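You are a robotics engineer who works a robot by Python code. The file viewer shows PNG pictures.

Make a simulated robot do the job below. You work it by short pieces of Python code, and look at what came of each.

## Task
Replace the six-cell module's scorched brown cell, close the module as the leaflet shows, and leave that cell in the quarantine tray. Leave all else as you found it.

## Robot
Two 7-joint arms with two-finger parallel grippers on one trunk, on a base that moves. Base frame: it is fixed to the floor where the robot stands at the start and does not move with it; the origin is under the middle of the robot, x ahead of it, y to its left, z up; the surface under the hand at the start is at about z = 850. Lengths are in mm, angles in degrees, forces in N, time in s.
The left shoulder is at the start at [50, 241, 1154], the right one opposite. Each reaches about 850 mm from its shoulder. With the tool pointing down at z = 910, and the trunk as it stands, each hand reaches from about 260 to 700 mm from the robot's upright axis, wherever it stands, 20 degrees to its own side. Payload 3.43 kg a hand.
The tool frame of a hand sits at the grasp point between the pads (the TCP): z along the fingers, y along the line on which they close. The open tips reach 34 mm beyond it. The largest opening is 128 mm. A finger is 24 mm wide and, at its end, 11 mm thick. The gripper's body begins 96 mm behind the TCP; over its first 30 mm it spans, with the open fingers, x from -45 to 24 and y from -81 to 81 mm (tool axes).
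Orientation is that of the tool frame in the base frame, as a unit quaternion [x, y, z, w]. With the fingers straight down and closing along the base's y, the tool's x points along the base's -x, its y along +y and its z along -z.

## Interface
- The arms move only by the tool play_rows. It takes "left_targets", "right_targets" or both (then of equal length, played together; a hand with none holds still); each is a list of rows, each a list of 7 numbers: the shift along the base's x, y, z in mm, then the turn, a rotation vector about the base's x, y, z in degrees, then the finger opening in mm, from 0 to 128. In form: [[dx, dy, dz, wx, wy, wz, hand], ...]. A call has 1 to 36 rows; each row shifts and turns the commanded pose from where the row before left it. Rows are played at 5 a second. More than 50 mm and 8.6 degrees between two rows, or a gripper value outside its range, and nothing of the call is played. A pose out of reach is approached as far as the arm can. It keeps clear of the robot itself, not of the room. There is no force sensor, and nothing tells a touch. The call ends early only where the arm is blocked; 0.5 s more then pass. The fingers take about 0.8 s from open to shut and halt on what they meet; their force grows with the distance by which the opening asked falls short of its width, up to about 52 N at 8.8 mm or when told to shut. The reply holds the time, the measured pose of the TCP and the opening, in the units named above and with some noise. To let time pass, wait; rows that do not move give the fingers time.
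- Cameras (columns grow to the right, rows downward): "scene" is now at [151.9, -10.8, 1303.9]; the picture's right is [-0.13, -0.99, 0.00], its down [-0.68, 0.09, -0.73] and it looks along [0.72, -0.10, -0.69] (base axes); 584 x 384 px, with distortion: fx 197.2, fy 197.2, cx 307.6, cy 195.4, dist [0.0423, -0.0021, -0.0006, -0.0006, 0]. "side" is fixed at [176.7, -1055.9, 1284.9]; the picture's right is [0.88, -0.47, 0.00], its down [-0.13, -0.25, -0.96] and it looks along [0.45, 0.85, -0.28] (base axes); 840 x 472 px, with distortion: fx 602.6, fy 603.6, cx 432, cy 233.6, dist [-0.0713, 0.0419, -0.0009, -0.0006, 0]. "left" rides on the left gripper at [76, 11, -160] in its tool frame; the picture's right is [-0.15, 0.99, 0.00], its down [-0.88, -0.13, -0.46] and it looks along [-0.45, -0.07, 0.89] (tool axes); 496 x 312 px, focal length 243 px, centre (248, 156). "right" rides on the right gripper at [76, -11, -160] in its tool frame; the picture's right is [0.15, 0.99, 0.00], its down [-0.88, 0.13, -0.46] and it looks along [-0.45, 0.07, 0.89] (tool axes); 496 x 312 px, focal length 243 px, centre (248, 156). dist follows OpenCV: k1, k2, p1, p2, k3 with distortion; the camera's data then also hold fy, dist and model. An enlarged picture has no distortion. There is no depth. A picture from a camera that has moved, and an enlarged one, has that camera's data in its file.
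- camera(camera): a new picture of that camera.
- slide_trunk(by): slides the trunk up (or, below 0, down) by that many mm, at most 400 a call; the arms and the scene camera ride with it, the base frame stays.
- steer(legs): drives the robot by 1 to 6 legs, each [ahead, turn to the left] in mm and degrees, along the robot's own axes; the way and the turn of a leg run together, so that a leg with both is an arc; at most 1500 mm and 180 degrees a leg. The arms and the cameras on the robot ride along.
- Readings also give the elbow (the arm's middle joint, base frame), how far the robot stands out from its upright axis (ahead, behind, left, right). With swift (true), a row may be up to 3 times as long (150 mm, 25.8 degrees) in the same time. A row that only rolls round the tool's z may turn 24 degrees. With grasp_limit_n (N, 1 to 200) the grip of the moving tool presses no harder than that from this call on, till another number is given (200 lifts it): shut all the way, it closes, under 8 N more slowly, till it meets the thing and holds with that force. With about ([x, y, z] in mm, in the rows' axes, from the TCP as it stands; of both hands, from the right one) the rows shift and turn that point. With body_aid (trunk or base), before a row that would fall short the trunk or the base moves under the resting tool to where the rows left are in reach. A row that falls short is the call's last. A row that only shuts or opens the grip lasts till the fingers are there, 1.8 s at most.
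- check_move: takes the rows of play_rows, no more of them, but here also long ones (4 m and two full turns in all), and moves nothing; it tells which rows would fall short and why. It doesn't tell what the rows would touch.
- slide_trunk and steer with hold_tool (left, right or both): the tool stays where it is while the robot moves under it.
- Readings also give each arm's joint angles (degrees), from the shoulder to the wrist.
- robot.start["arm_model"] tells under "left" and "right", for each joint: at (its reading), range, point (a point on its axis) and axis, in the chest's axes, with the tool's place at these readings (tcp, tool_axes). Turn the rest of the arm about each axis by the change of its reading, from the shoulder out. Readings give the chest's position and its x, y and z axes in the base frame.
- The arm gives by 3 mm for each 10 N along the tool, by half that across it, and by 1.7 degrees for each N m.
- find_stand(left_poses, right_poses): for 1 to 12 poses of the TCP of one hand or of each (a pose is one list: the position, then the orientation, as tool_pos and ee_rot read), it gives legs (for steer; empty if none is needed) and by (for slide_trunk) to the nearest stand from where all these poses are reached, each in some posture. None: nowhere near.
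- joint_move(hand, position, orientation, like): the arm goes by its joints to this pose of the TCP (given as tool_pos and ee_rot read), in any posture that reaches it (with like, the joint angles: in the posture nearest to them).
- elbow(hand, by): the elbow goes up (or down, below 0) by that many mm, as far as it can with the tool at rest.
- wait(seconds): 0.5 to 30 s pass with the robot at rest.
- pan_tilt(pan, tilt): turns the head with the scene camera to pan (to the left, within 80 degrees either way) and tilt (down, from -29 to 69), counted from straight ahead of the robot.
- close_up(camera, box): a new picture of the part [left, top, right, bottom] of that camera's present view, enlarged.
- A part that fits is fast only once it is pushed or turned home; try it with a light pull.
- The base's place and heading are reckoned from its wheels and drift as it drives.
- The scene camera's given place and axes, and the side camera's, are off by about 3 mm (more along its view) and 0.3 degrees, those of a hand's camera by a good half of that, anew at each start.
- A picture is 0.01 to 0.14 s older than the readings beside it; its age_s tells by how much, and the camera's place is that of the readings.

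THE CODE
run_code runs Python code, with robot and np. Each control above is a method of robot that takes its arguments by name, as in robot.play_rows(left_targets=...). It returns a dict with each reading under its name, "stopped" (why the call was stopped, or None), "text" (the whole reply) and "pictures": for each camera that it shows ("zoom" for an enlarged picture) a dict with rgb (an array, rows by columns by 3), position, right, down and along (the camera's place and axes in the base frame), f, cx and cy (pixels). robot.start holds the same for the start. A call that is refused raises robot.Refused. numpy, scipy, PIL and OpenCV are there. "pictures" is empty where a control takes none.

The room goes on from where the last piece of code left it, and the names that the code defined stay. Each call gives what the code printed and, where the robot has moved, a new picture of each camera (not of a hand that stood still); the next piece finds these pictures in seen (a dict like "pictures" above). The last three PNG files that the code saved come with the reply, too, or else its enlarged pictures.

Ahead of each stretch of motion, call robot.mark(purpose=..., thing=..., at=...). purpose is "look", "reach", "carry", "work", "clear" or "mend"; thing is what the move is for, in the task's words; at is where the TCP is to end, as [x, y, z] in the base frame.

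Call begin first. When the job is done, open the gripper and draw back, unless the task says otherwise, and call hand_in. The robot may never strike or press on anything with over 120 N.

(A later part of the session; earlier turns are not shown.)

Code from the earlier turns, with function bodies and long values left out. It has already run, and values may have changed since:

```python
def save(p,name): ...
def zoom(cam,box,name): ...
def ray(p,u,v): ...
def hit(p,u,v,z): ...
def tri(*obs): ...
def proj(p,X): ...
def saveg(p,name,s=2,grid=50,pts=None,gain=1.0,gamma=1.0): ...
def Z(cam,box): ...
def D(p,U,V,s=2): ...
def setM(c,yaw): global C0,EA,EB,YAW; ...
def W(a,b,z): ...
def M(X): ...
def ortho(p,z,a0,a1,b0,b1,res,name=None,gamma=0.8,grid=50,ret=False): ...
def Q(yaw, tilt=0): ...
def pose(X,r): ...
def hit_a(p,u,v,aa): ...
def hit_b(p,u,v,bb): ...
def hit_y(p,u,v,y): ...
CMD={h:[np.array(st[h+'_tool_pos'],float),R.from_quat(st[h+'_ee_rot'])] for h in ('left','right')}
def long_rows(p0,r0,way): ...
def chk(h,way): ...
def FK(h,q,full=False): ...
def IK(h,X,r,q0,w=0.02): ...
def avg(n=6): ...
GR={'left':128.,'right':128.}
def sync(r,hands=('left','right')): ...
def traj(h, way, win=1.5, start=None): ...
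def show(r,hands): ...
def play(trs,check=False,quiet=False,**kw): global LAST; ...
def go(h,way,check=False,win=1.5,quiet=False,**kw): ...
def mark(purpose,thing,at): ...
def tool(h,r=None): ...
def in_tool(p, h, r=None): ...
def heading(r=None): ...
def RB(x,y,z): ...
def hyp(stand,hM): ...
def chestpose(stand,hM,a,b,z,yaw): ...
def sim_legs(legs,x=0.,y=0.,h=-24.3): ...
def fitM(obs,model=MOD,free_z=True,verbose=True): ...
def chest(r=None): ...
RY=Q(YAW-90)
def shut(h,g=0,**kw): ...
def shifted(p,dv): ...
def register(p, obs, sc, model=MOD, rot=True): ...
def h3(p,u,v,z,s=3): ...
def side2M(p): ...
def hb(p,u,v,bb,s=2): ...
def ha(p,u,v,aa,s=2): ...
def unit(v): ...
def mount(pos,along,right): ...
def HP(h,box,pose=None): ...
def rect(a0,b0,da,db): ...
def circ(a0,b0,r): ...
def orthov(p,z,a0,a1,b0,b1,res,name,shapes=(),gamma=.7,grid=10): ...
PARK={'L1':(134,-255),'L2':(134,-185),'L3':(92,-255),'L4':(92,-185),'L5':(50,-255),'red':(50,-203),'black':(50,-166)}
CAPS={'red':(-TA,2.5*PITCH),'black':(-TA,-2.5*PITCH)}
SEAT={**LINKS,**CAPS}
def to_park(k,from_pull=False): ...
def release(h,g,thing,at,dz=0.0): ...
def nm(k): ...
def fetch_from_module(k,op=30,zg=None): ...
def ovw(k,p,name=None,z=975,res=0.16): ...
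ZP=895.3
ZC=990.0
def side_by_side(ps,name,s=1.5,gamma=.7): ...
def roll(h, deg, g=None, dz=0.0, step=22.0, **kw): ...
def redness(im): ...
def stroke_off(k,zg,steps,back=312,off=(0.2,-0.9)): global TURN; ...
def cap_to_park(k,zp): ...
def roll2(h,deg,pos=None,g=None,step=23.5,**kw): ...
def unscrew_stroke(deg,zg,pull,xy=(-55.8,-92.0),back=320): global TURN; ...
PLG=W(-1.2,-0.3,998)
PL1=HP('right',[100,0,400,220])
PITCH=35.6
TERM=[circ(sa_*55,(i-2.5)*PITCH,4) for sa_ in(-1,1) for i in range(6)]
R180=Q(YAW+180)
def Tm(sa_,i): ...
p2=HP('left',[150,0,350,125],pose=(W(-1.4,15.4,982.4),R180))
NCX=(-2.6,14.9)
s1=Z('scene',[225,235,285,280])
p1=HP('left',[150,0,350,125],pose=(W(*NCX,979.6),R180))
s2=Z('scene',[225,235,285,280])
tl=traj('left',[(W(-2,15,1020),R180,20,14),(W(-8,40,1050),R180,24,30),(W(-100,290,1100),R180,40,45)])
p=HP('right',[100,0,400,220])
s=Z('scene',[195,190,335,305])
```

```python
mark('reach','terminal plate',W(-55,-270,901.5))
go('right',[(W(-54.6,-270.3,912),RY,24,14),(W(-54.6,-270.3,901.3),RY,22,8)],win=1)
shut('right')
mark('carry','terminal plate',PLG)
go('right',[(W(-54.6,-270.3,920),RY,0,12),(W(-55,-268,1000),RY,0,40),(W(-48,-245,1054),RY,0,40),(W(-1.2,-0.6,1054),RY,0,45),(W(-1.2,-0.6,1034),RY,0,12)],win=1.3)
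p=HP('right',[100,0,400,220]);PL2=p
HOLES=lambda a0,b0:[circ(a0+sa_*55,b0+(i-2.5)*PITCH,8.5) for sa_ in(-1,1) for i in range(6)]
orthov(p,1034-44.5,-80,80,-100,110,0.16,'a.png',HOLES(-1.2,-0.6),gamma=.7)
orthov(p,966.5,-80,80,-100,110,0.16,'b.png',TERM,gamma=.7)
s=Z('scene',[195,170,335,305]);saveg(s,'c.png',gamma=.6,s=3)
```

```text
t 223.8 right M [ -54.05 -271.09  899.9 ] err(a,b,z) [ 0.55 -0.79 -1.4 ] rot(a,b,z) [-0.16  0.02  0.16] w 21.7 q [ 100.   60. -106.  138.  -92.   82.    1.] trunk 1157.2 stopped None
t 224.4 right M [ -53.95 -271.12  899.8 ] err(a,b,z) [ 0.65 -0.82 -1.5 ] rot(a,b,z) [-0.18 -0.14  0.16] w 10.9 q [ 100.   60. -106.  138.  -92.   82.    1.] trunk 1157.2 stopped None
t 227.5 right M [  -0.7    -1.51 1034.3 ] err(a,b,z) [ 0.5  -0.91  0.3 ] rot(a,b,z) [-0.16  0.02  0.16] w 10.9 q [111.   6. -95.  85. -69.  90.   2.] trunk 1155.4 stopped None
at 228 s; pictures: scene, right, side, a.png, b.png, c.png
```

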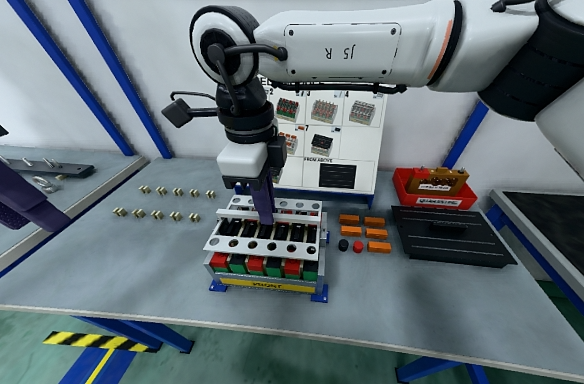

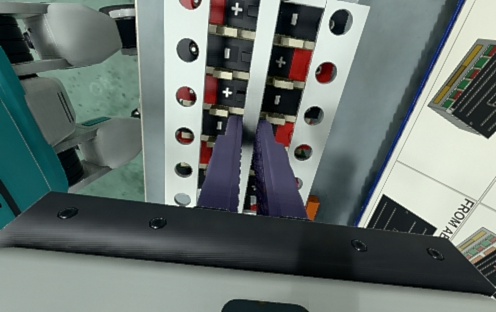

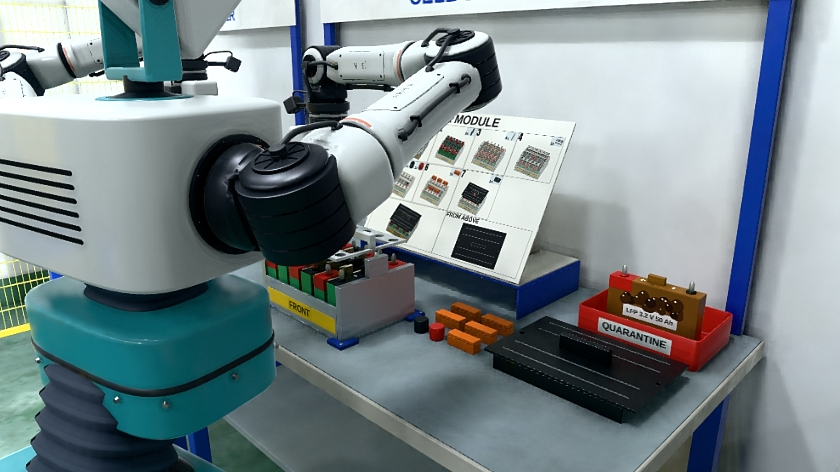

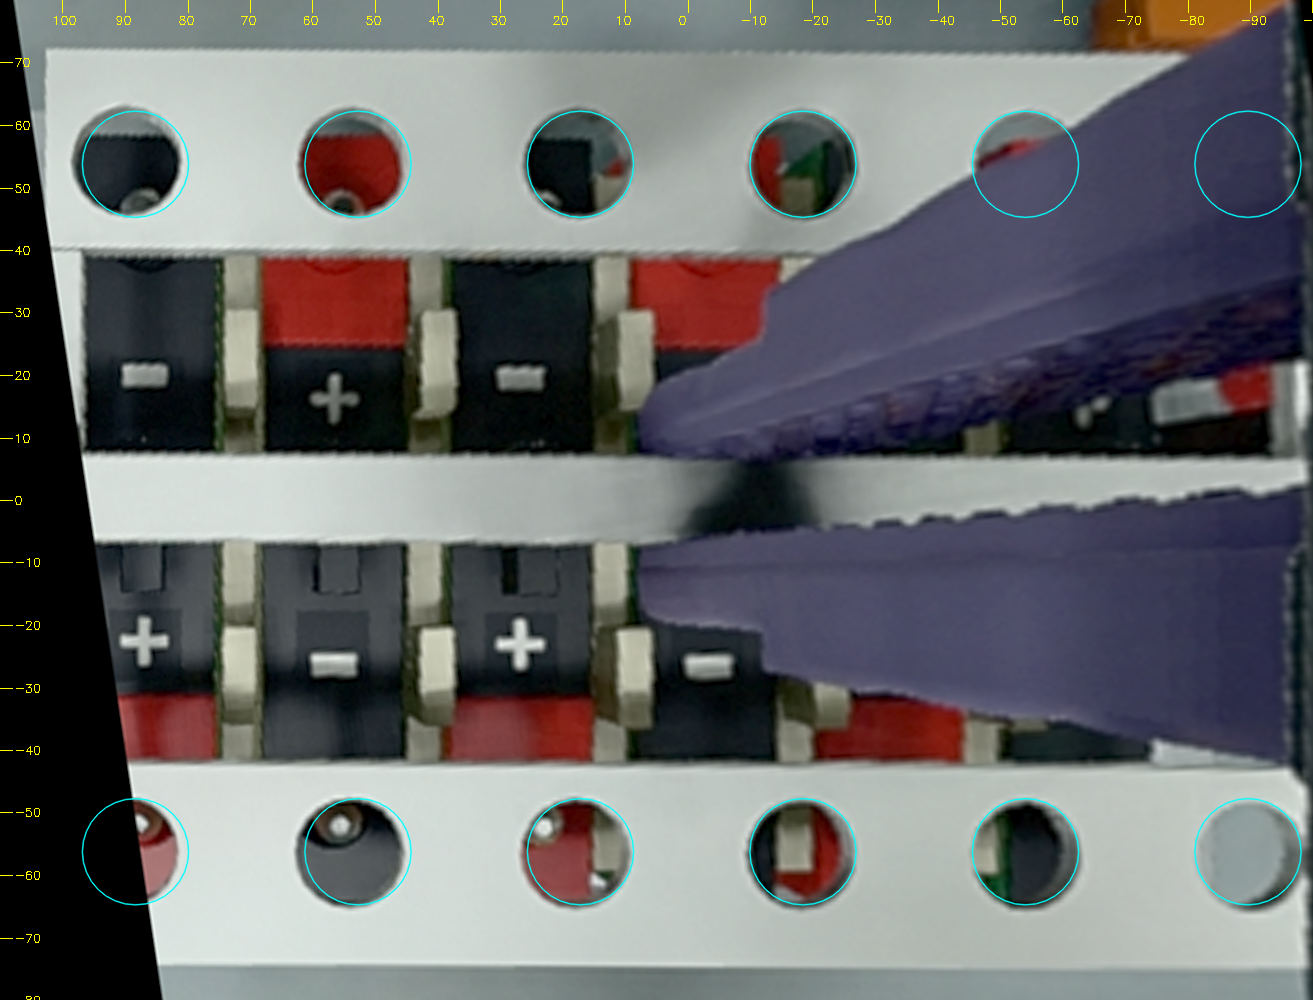

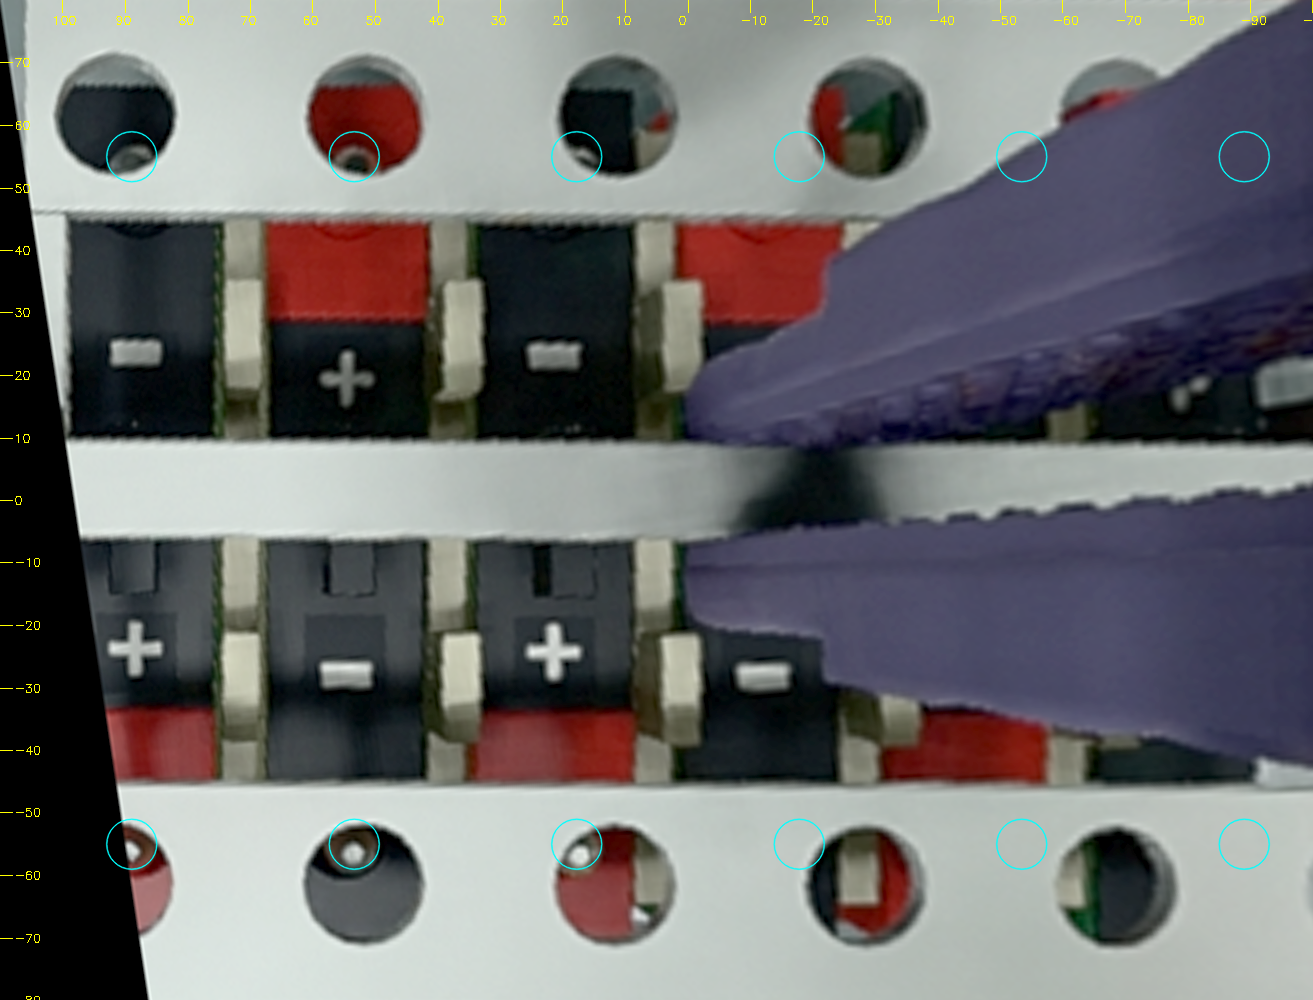

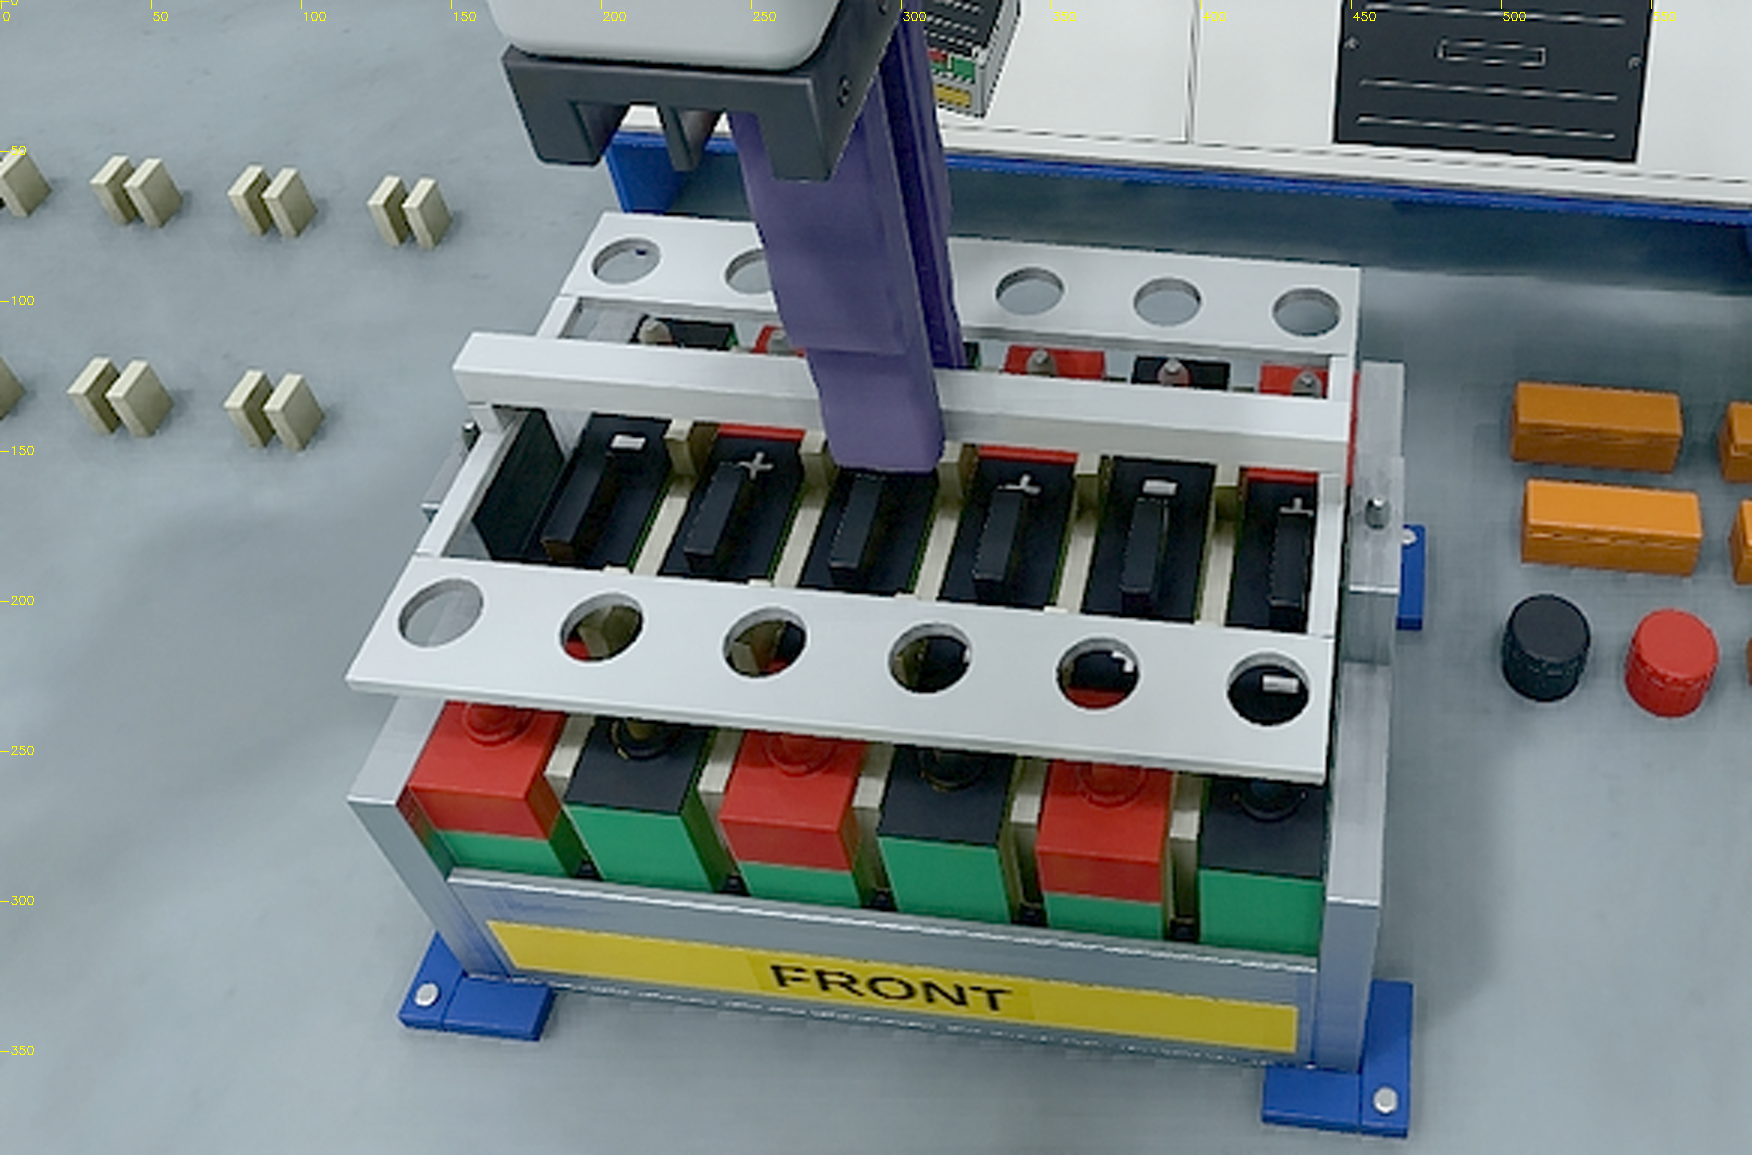

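```python
import inspect
print(M(CMD['right'][0]), GR)
p=Z('scene',[195,190,335,305])
saveg(p,'a.png')
```

```text
[  -1.2   -0.6 1034. ] {'left': 40.0, 'right': 0.0}
at 228 s; pictures: a.png
```

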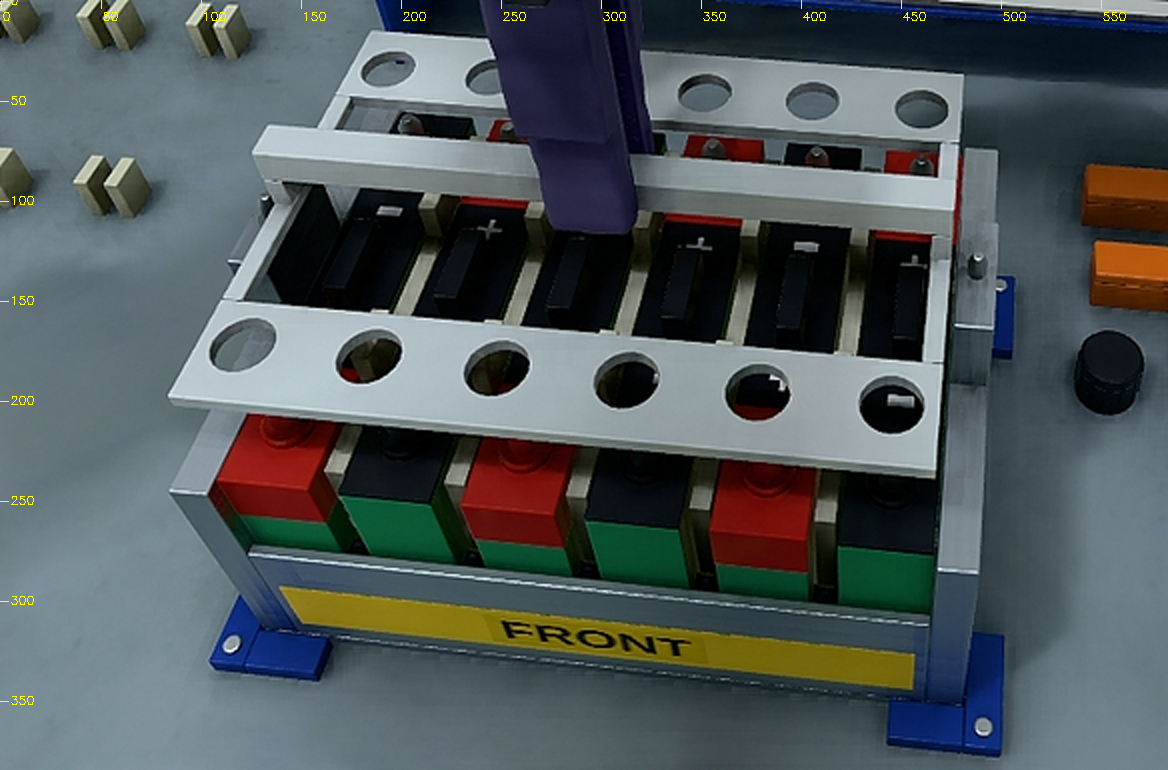

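```python
mark('carry','terminal plate',W(-1.2,-0.5,998))
go('right',[(W(-1.2,-0.5,1020),None,None,5),(W(-1.2,-0.5,1002),None,None,3.6)])
p=Z('scene',[195,190,335,305]);saveg(p,'a.png')
p=HP('right',[100,0,400,220]);saveg(p,'b.png',gamma=.7)
```

```text
t 230.1 right M [  -1.64   -1.13 1002.1 ] err(a,b,z) [-0.44 -0.63  0.1 ] rot(a,b,z) [-0.18 -0.14  0.16] w 10.9 q [109.   6. -97.  88. -71.  86.   3.] trunk 1155.4 stopped None
at 230 s; pictures: scene, right, side, a.png, b.png
```

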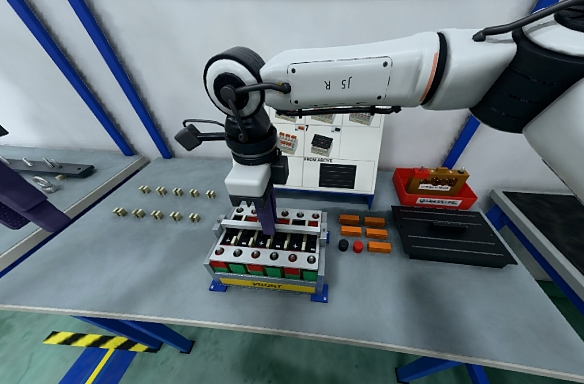

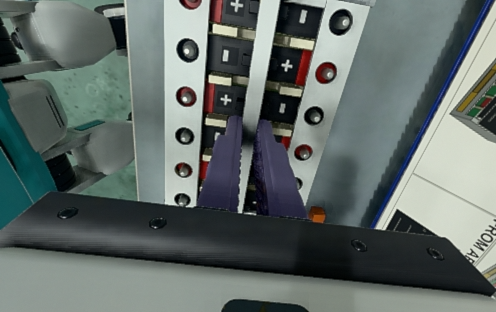

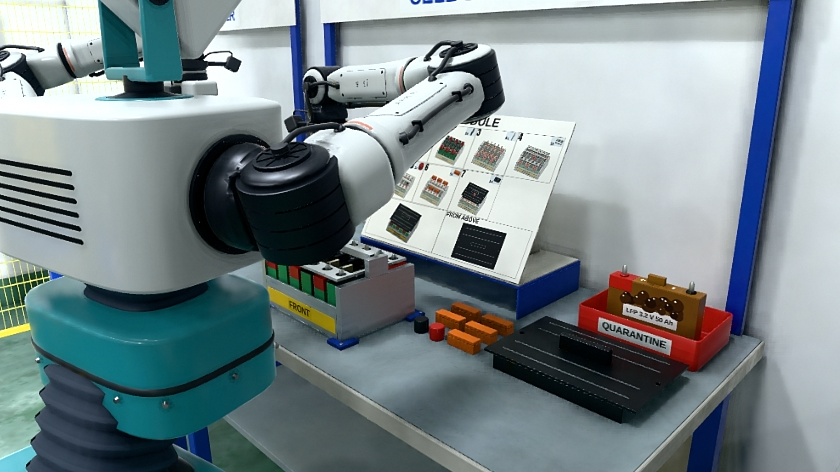

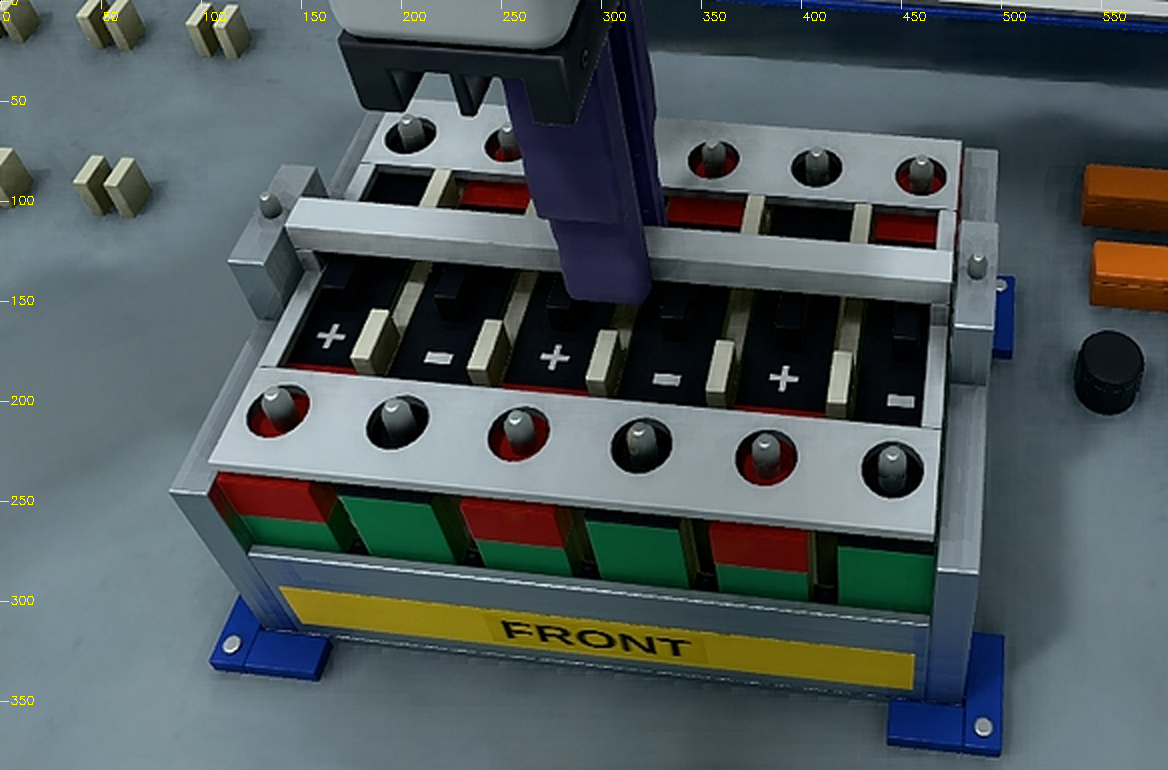

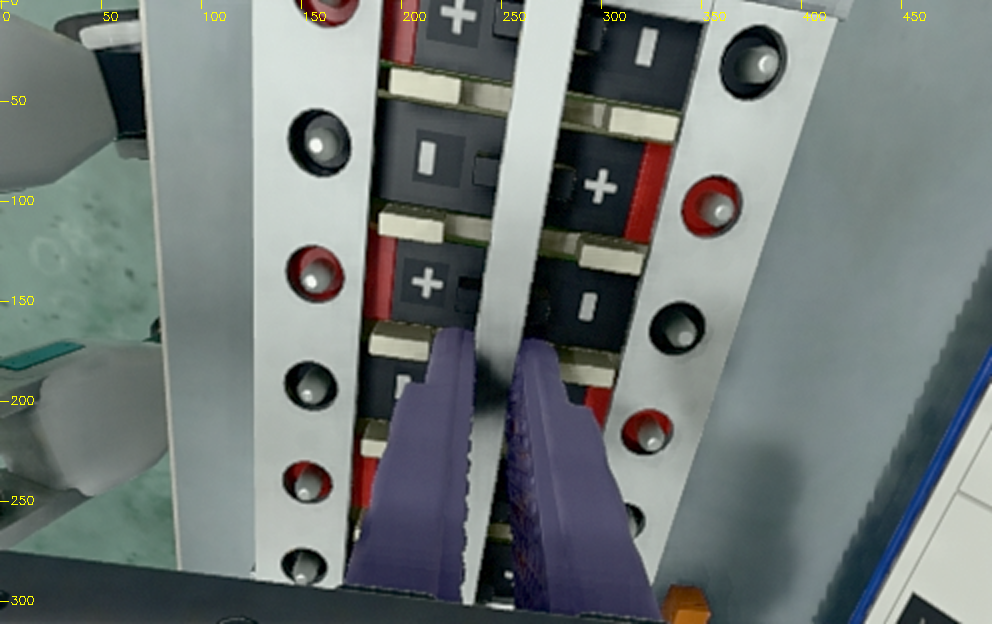

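```python
mark('work','terminal plate',W(-1.2,-0.5,998))
go('right',[(W(-1.2,-0.5,993),None,None,3)])
p=Z('scene',[195,190,335,305]);saveg(p,'a.png')
p=HP('right',[100,0,400,220]);saveg(p,'b.png',gamma=.7)
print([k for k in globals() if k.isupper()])
```

```text
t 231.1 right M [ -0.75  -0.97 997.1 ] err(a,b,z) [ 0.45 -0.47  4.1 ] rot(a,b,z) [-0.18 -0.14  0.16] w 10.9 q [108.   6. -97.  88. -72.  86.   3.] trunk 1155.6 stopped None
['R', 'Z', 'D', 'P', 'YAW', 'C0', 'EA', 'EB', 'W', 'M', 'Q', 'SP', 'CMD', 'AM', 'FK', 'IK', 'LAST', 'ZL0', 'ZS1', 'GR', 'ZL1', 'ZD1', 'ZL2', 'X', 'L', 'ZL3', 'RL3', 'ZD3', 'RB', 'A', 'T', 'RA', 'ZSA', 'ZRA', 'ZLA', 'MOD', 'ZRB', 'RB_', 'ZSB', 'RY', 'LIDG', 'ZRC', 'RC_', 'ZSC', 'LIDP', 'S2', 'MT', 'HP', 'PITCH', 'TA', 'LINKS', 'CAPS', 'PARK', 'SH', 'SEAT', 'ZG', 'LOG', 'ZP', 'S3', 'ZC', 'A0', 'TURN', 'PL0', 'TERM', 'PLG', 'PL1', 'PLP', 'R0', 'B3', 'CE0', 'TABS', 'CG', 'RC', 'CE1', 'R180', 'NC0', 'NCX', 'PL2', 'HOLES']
at 231 s; pictures: scene, right, side, a.png, b.png
```

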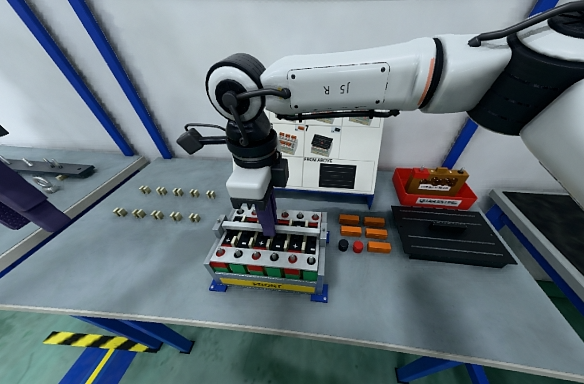

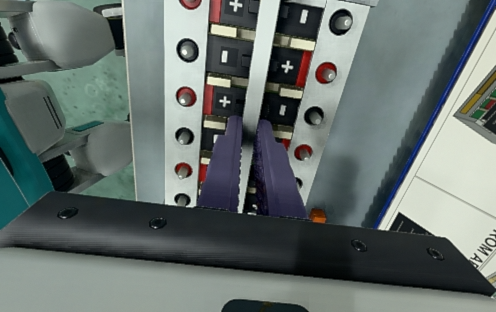

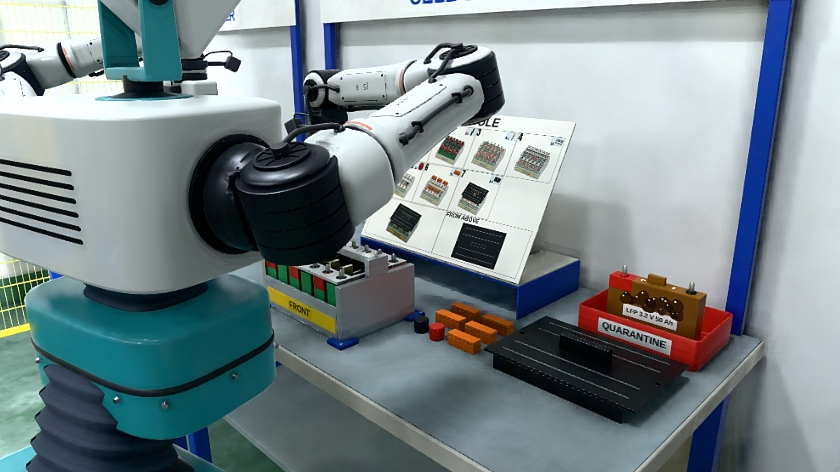

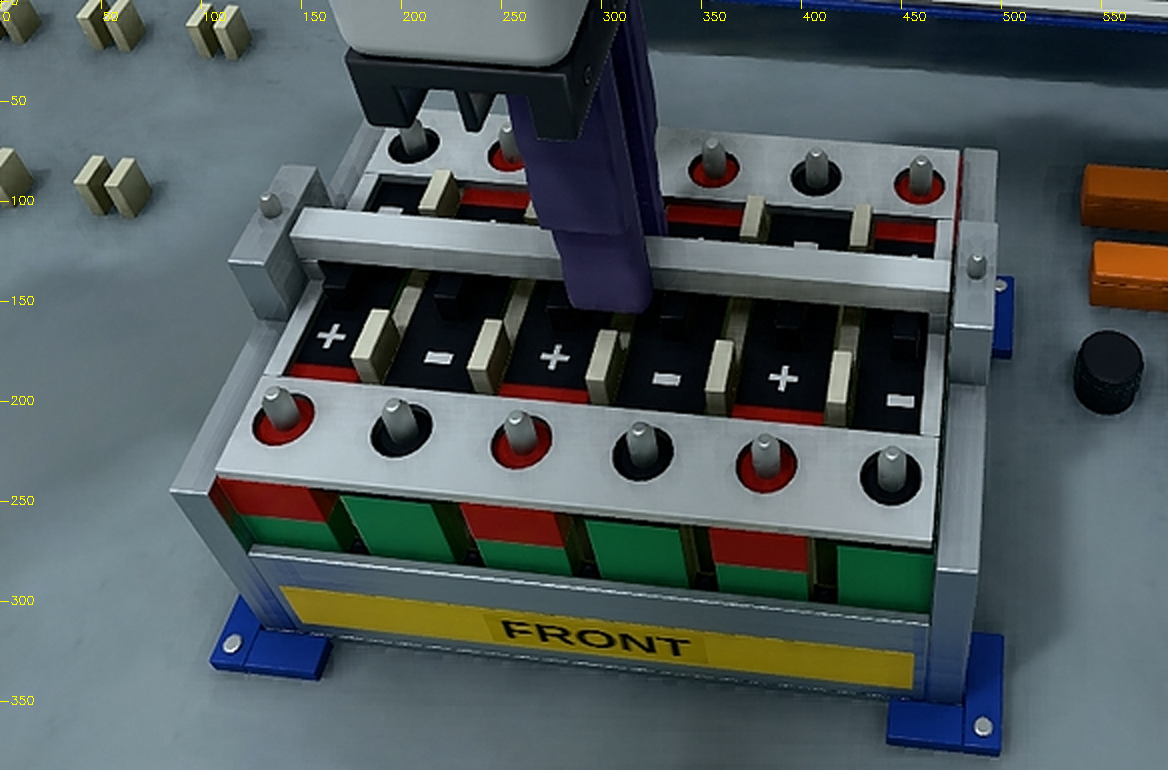

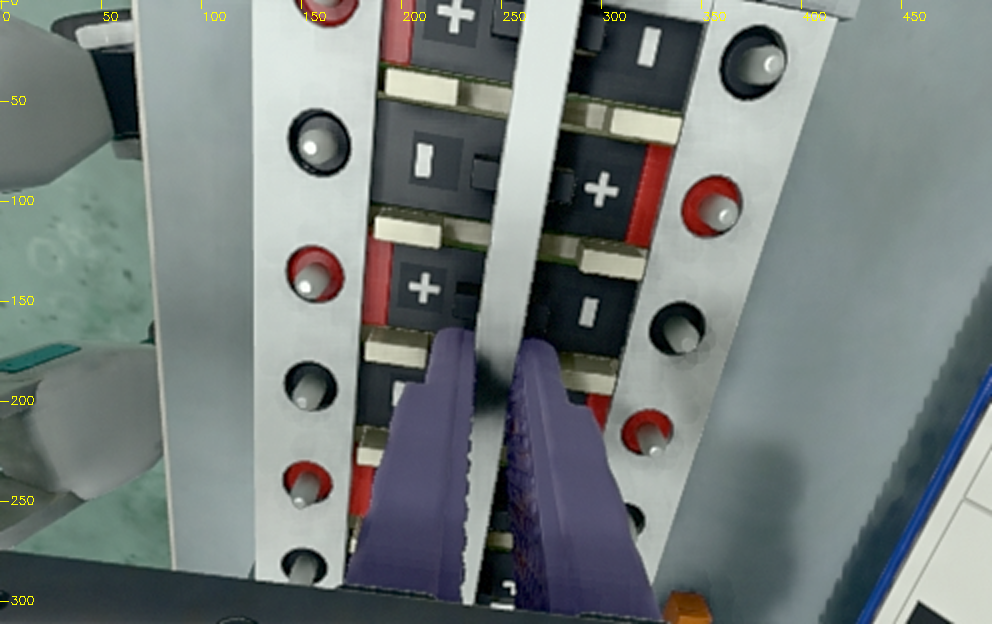

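```python
for k in ('PL0','PL1','PL2','S2','S3','ZSC','ZSB','ZC'):
    v=globals()[k]
    print(k,type(v), (list(v.keys()) if isinstance(v,dict) else ''), (v['rgb'].shape, np.round(v['position'],1), round(v['f'],1)) if isinstance(v,dict) and 'rgb' in v else '')
p=Z('side',[350,110,590,290]);saveg(p,'a.png',s=1.6,grid=0)
print(PLG, M(PLG))
```

```text
PL0 <class 'dict'> ['position', 'right', 'down', 'along', 'f', 'cx', 'cy', 'age_s', 'rgb', 'given'] ((312, 496, 3), array([ 469.8,  -41.7, 1177.8]), 344.8)
PL1 <class 'dict'> ['position', 'right', 'down', 'along', 'f', 'cx', 'cy', 'age_s', 'rgb', 'given'] ((312, 496, 3), array([ 468.7,  -42.4, 1157.8]), 344.8)
PL2 <class 'dict'> ['position', 'right', 'down', 'along', 'f', 'cx', 'cy', 'age_s', 'rgb', 'given'] ((312, 496, 3), array([ 468.8,  -42.7, 1193.8]), 344.8)
S2 <class 'dict'> ['position', 'right', 'down', 'along', 'f', 'cx', 'cy', 'age_s', 'rgb'] ((475, 840, 3), array([  170.5, -1056.7,  1284.9]), 4583.5)
S3 <class 'dict'> ['position', 'right', 'down', 'along', 'f', 'cx', 'cy', 'age_s', 'rgb'] ((475, 840, 3), array([  170.5, -1056.7,  1284.9]), 2836.5)
ZSC <class 'dict'> ['position', 'right', 'down', 'along', 'f', 'cx', 'cy', 'age_s', 'rgb'] ((385, 584, 3), array([ 292.6, -283.4, 1306.3]), 630.2)
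ZSB <class 'dict'> ['position', 'right', 'down', 'along', 'f', 'cx', 'cy', 'age_s', 'rgb'] ((385, 584, 3), array([ 292.8, -283.3, 1305.7]), 1088.3)
ZC <class 'float'>  
[ 500.18 -111.18  998.  ] [ -1.2  -0.3 998. ]
at 231 s; pictures: a.png
```

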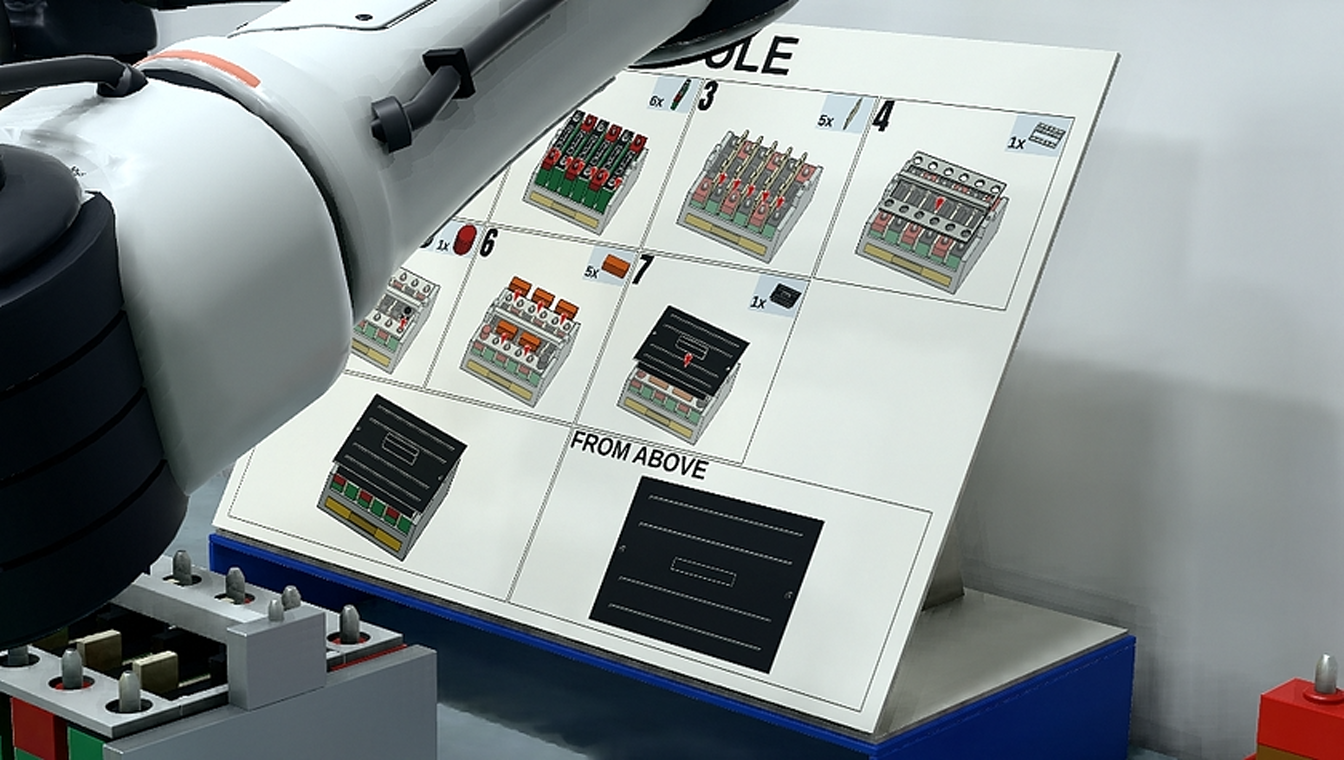

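```python
p=HP('right',[100,0,450,220]);print(p['f'],p['rgb'].shape)
side_by_side([PL1,p],'a.png',1.5)
```

```text
344.6 (312, 496, 3)
at 231 s; pictures: a.png
```

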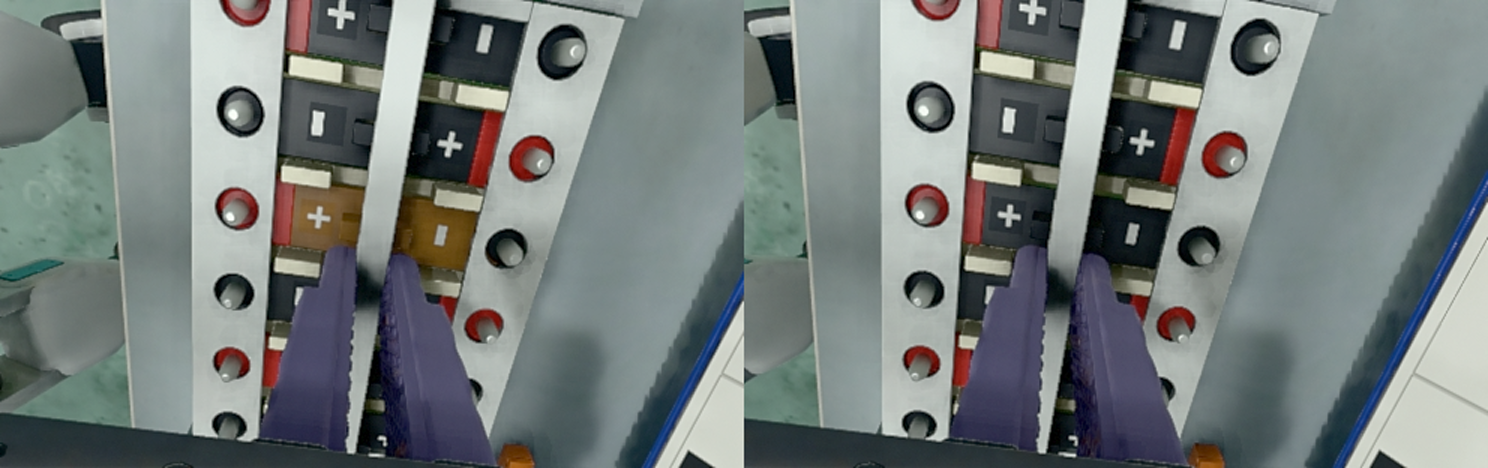

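```python
s0=Z('scene',[270,205,335,290]);h0=HP('right',[100,0,400,220])
go('right',[(W(-1.2,-0.5,987),None,None,3)])
s1=Z('scene',[270,205,335,290]);h1=HP('right',[100,0,400,220])
go('right',[(W(-1.2,-0.5,999.7),None,None,4.3)])
s2=Z('scene',[270,205,335,290]);h2=HP('right',[100,0,400,220])
side_by_side([s0,s1,s2],'a.png',1.5);side_by_side([h0,h1,h2],'b.png',1.2)
```

```text
t 232.0 right M [ -0.85  -0.94 997.1 ] err(a,b,z) [ 0.35 -0.44 10.1 ] rot(a,b,z) [-0.18 -0.14  0.16] w 10.9 q [108.   6. -97.  88. -72.  86.   3.] trunk 1155.2 stopped None
t 233.5 right M [   0.52   -1.24 1000.7 ] err(a,b,z) [ 1.72 -0.74  1.  ] rot(a,b,z) [-0.16  0.02  0.16] w 10.9 q [108.   6. -97.  88. -72.  86.   3.] trunk 1154.8 stopped None
at 233 s; pictures: scene, right, side, b.png
```

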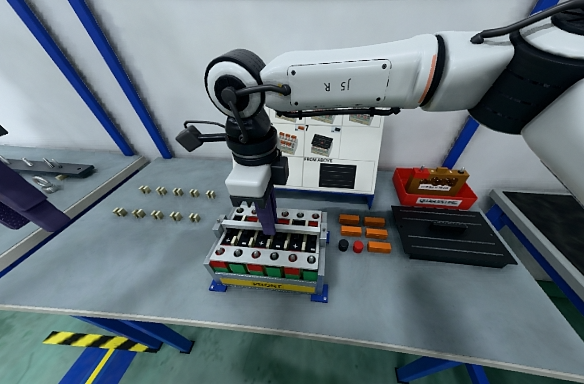

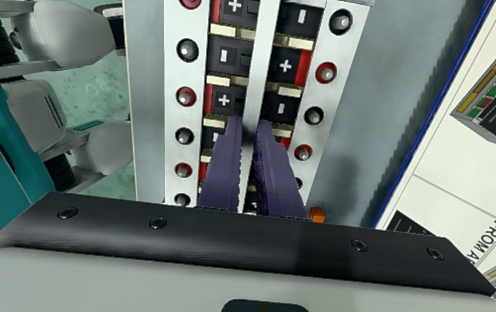

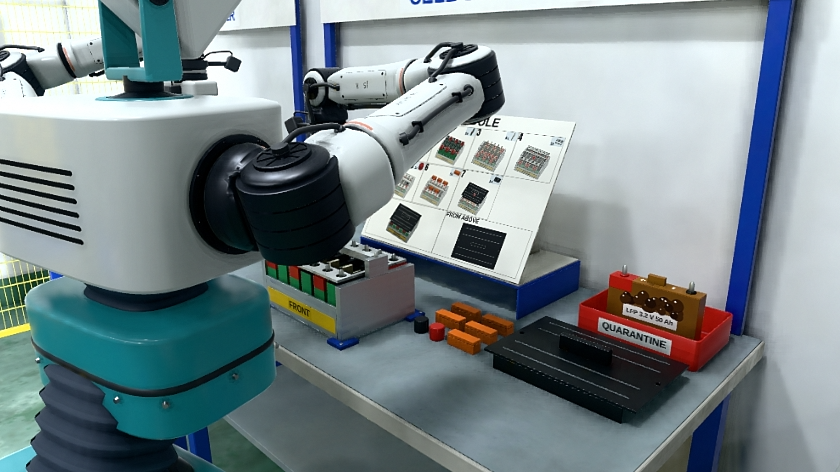

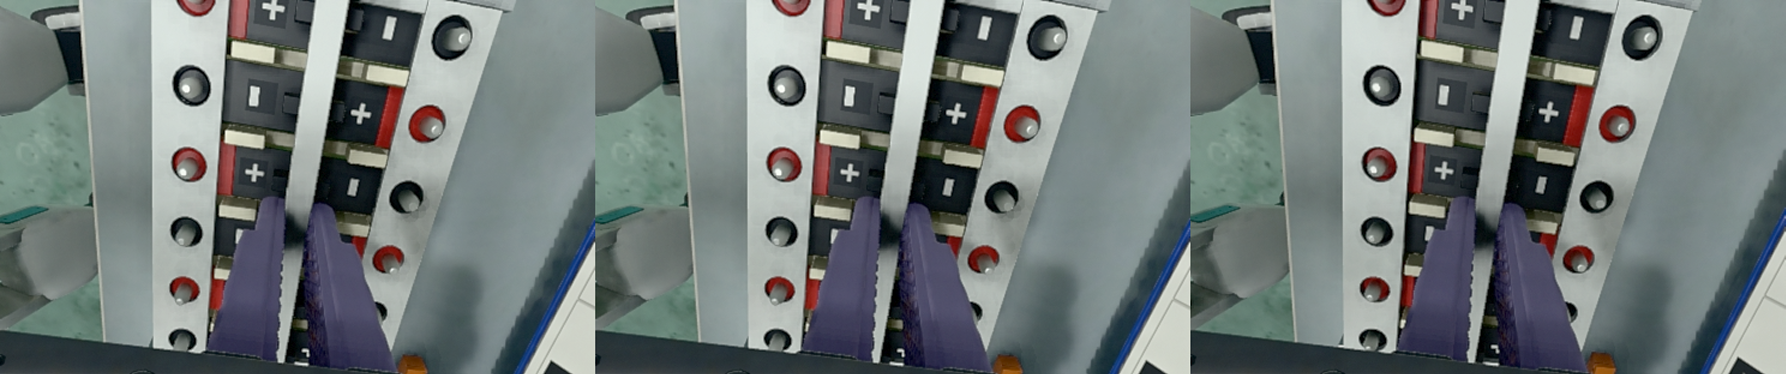

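```python
mark('carry','terminal plate',W(-1.4,-0.3,997))
go('right',[(W(-1.5,-0.3,995.5),None,None,2.2)])
s2=Z('scene',[270,205,335,290]);h2=HP('right',[100,0,400,220])
side_by_side([h0,h2],'b.png',1.7)
print(PARK, SEAT, CAPS, ZP, ZC)
```

```text
t 234.8 right M [ -0.99  -1.42 997.2 ] err(a,b,z) [ 0.51 -1.12  1.7 ] rot(a,b,z) [-0.18 -0.14  0.16] w 10.9 q [108.   6. -97.  88. -72.  86.   3.] trunk 1154.9 stopped None
{'L1': (134, -255), 'L2': (134, -185), 'L3': (92, -255), 'L4': (92, -185), 'L5': (50, -255), 'red': (45, -203), 'black': (45, -166)} {'L1': (55.0, -71.4), 'L2': (55.0, 0), 'L3': (55.0, 71.4), 'L4': (-55.0, -35.7), 'L5': (-55.0, 35.7), 'red': (-55.0, 89.25), 'black': (-55.0, -89.25)} {'red': (-55.0, 89.25), 'black': (-55.0, -89.25)} 895.3 990.0
at 235 s; pictures: scene, right, side, b.png
```

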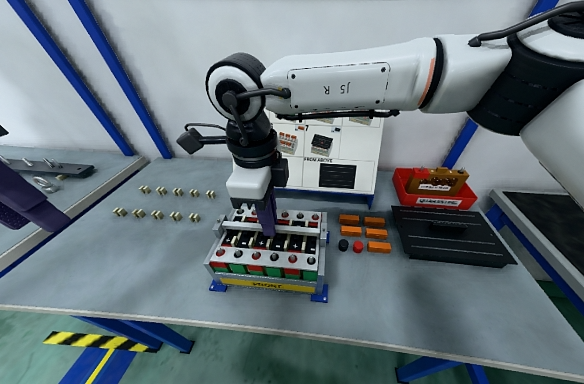

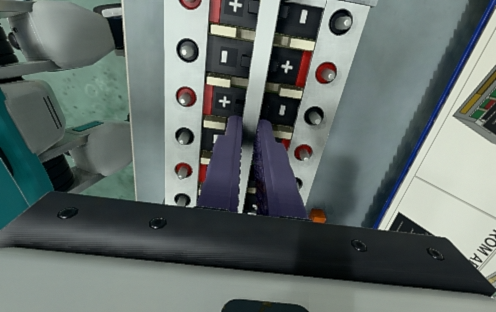

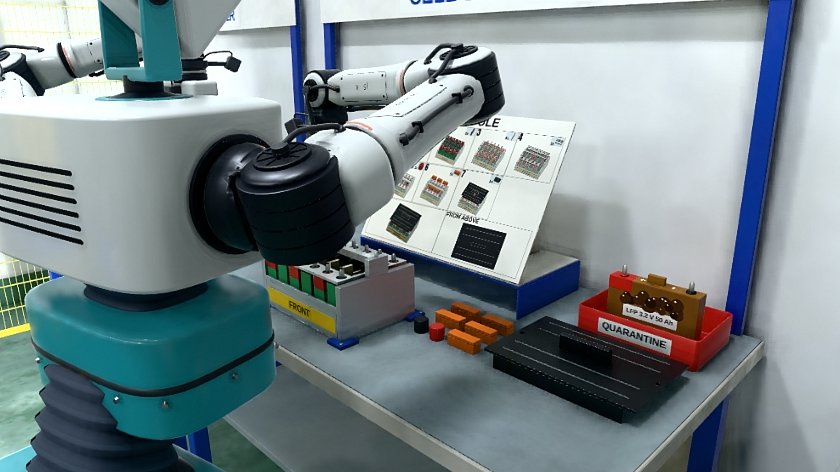

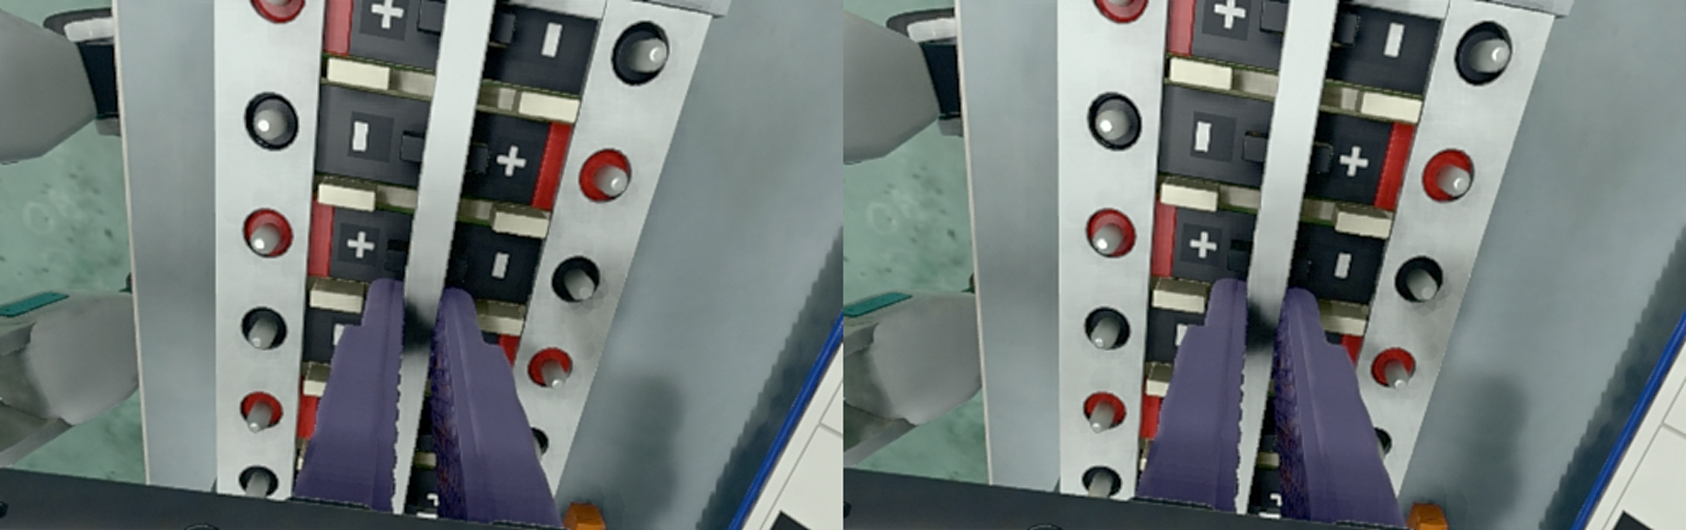

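```python
release('right',24,'terminal plate',W(-1.5,-0.3,1030),dz=1.5)
a,b=PARK['red']
mark('reach','red cap',W(a,b,895.8))
go('right',[(W(-1.5,-0.3,1016),None,None,12),(W(5,-25,1038),None,34,25),(W(38,-160,1036),None,None,42),(W(a,b,1000),None,None,35),(W(a,b,925),None,None,30)])
p=HP('right',[100,0,400,220])
orthov(p,873,15,115,-275,-140,0.15,'a.png',[circ(a,b,11.5),circ(*PARK['black'],11.5)])
s=Z('scene',[195,190,335,305]);saveg(s,'b.png')
```

```text
t 239.1 right M [  45.28 -203.21  925.7 ] err(a,b,z) [ 0.28 -0.21  0.7 ] rot(a,b,z) [-0.02 -0.16  0.07] w 34.2 q [ 103.   43. -104.  112.  -83.   82.   -9.] trunk 1154.5 stopped None
at 239 s; pictures: scene, right, side, a.png, b.png
```

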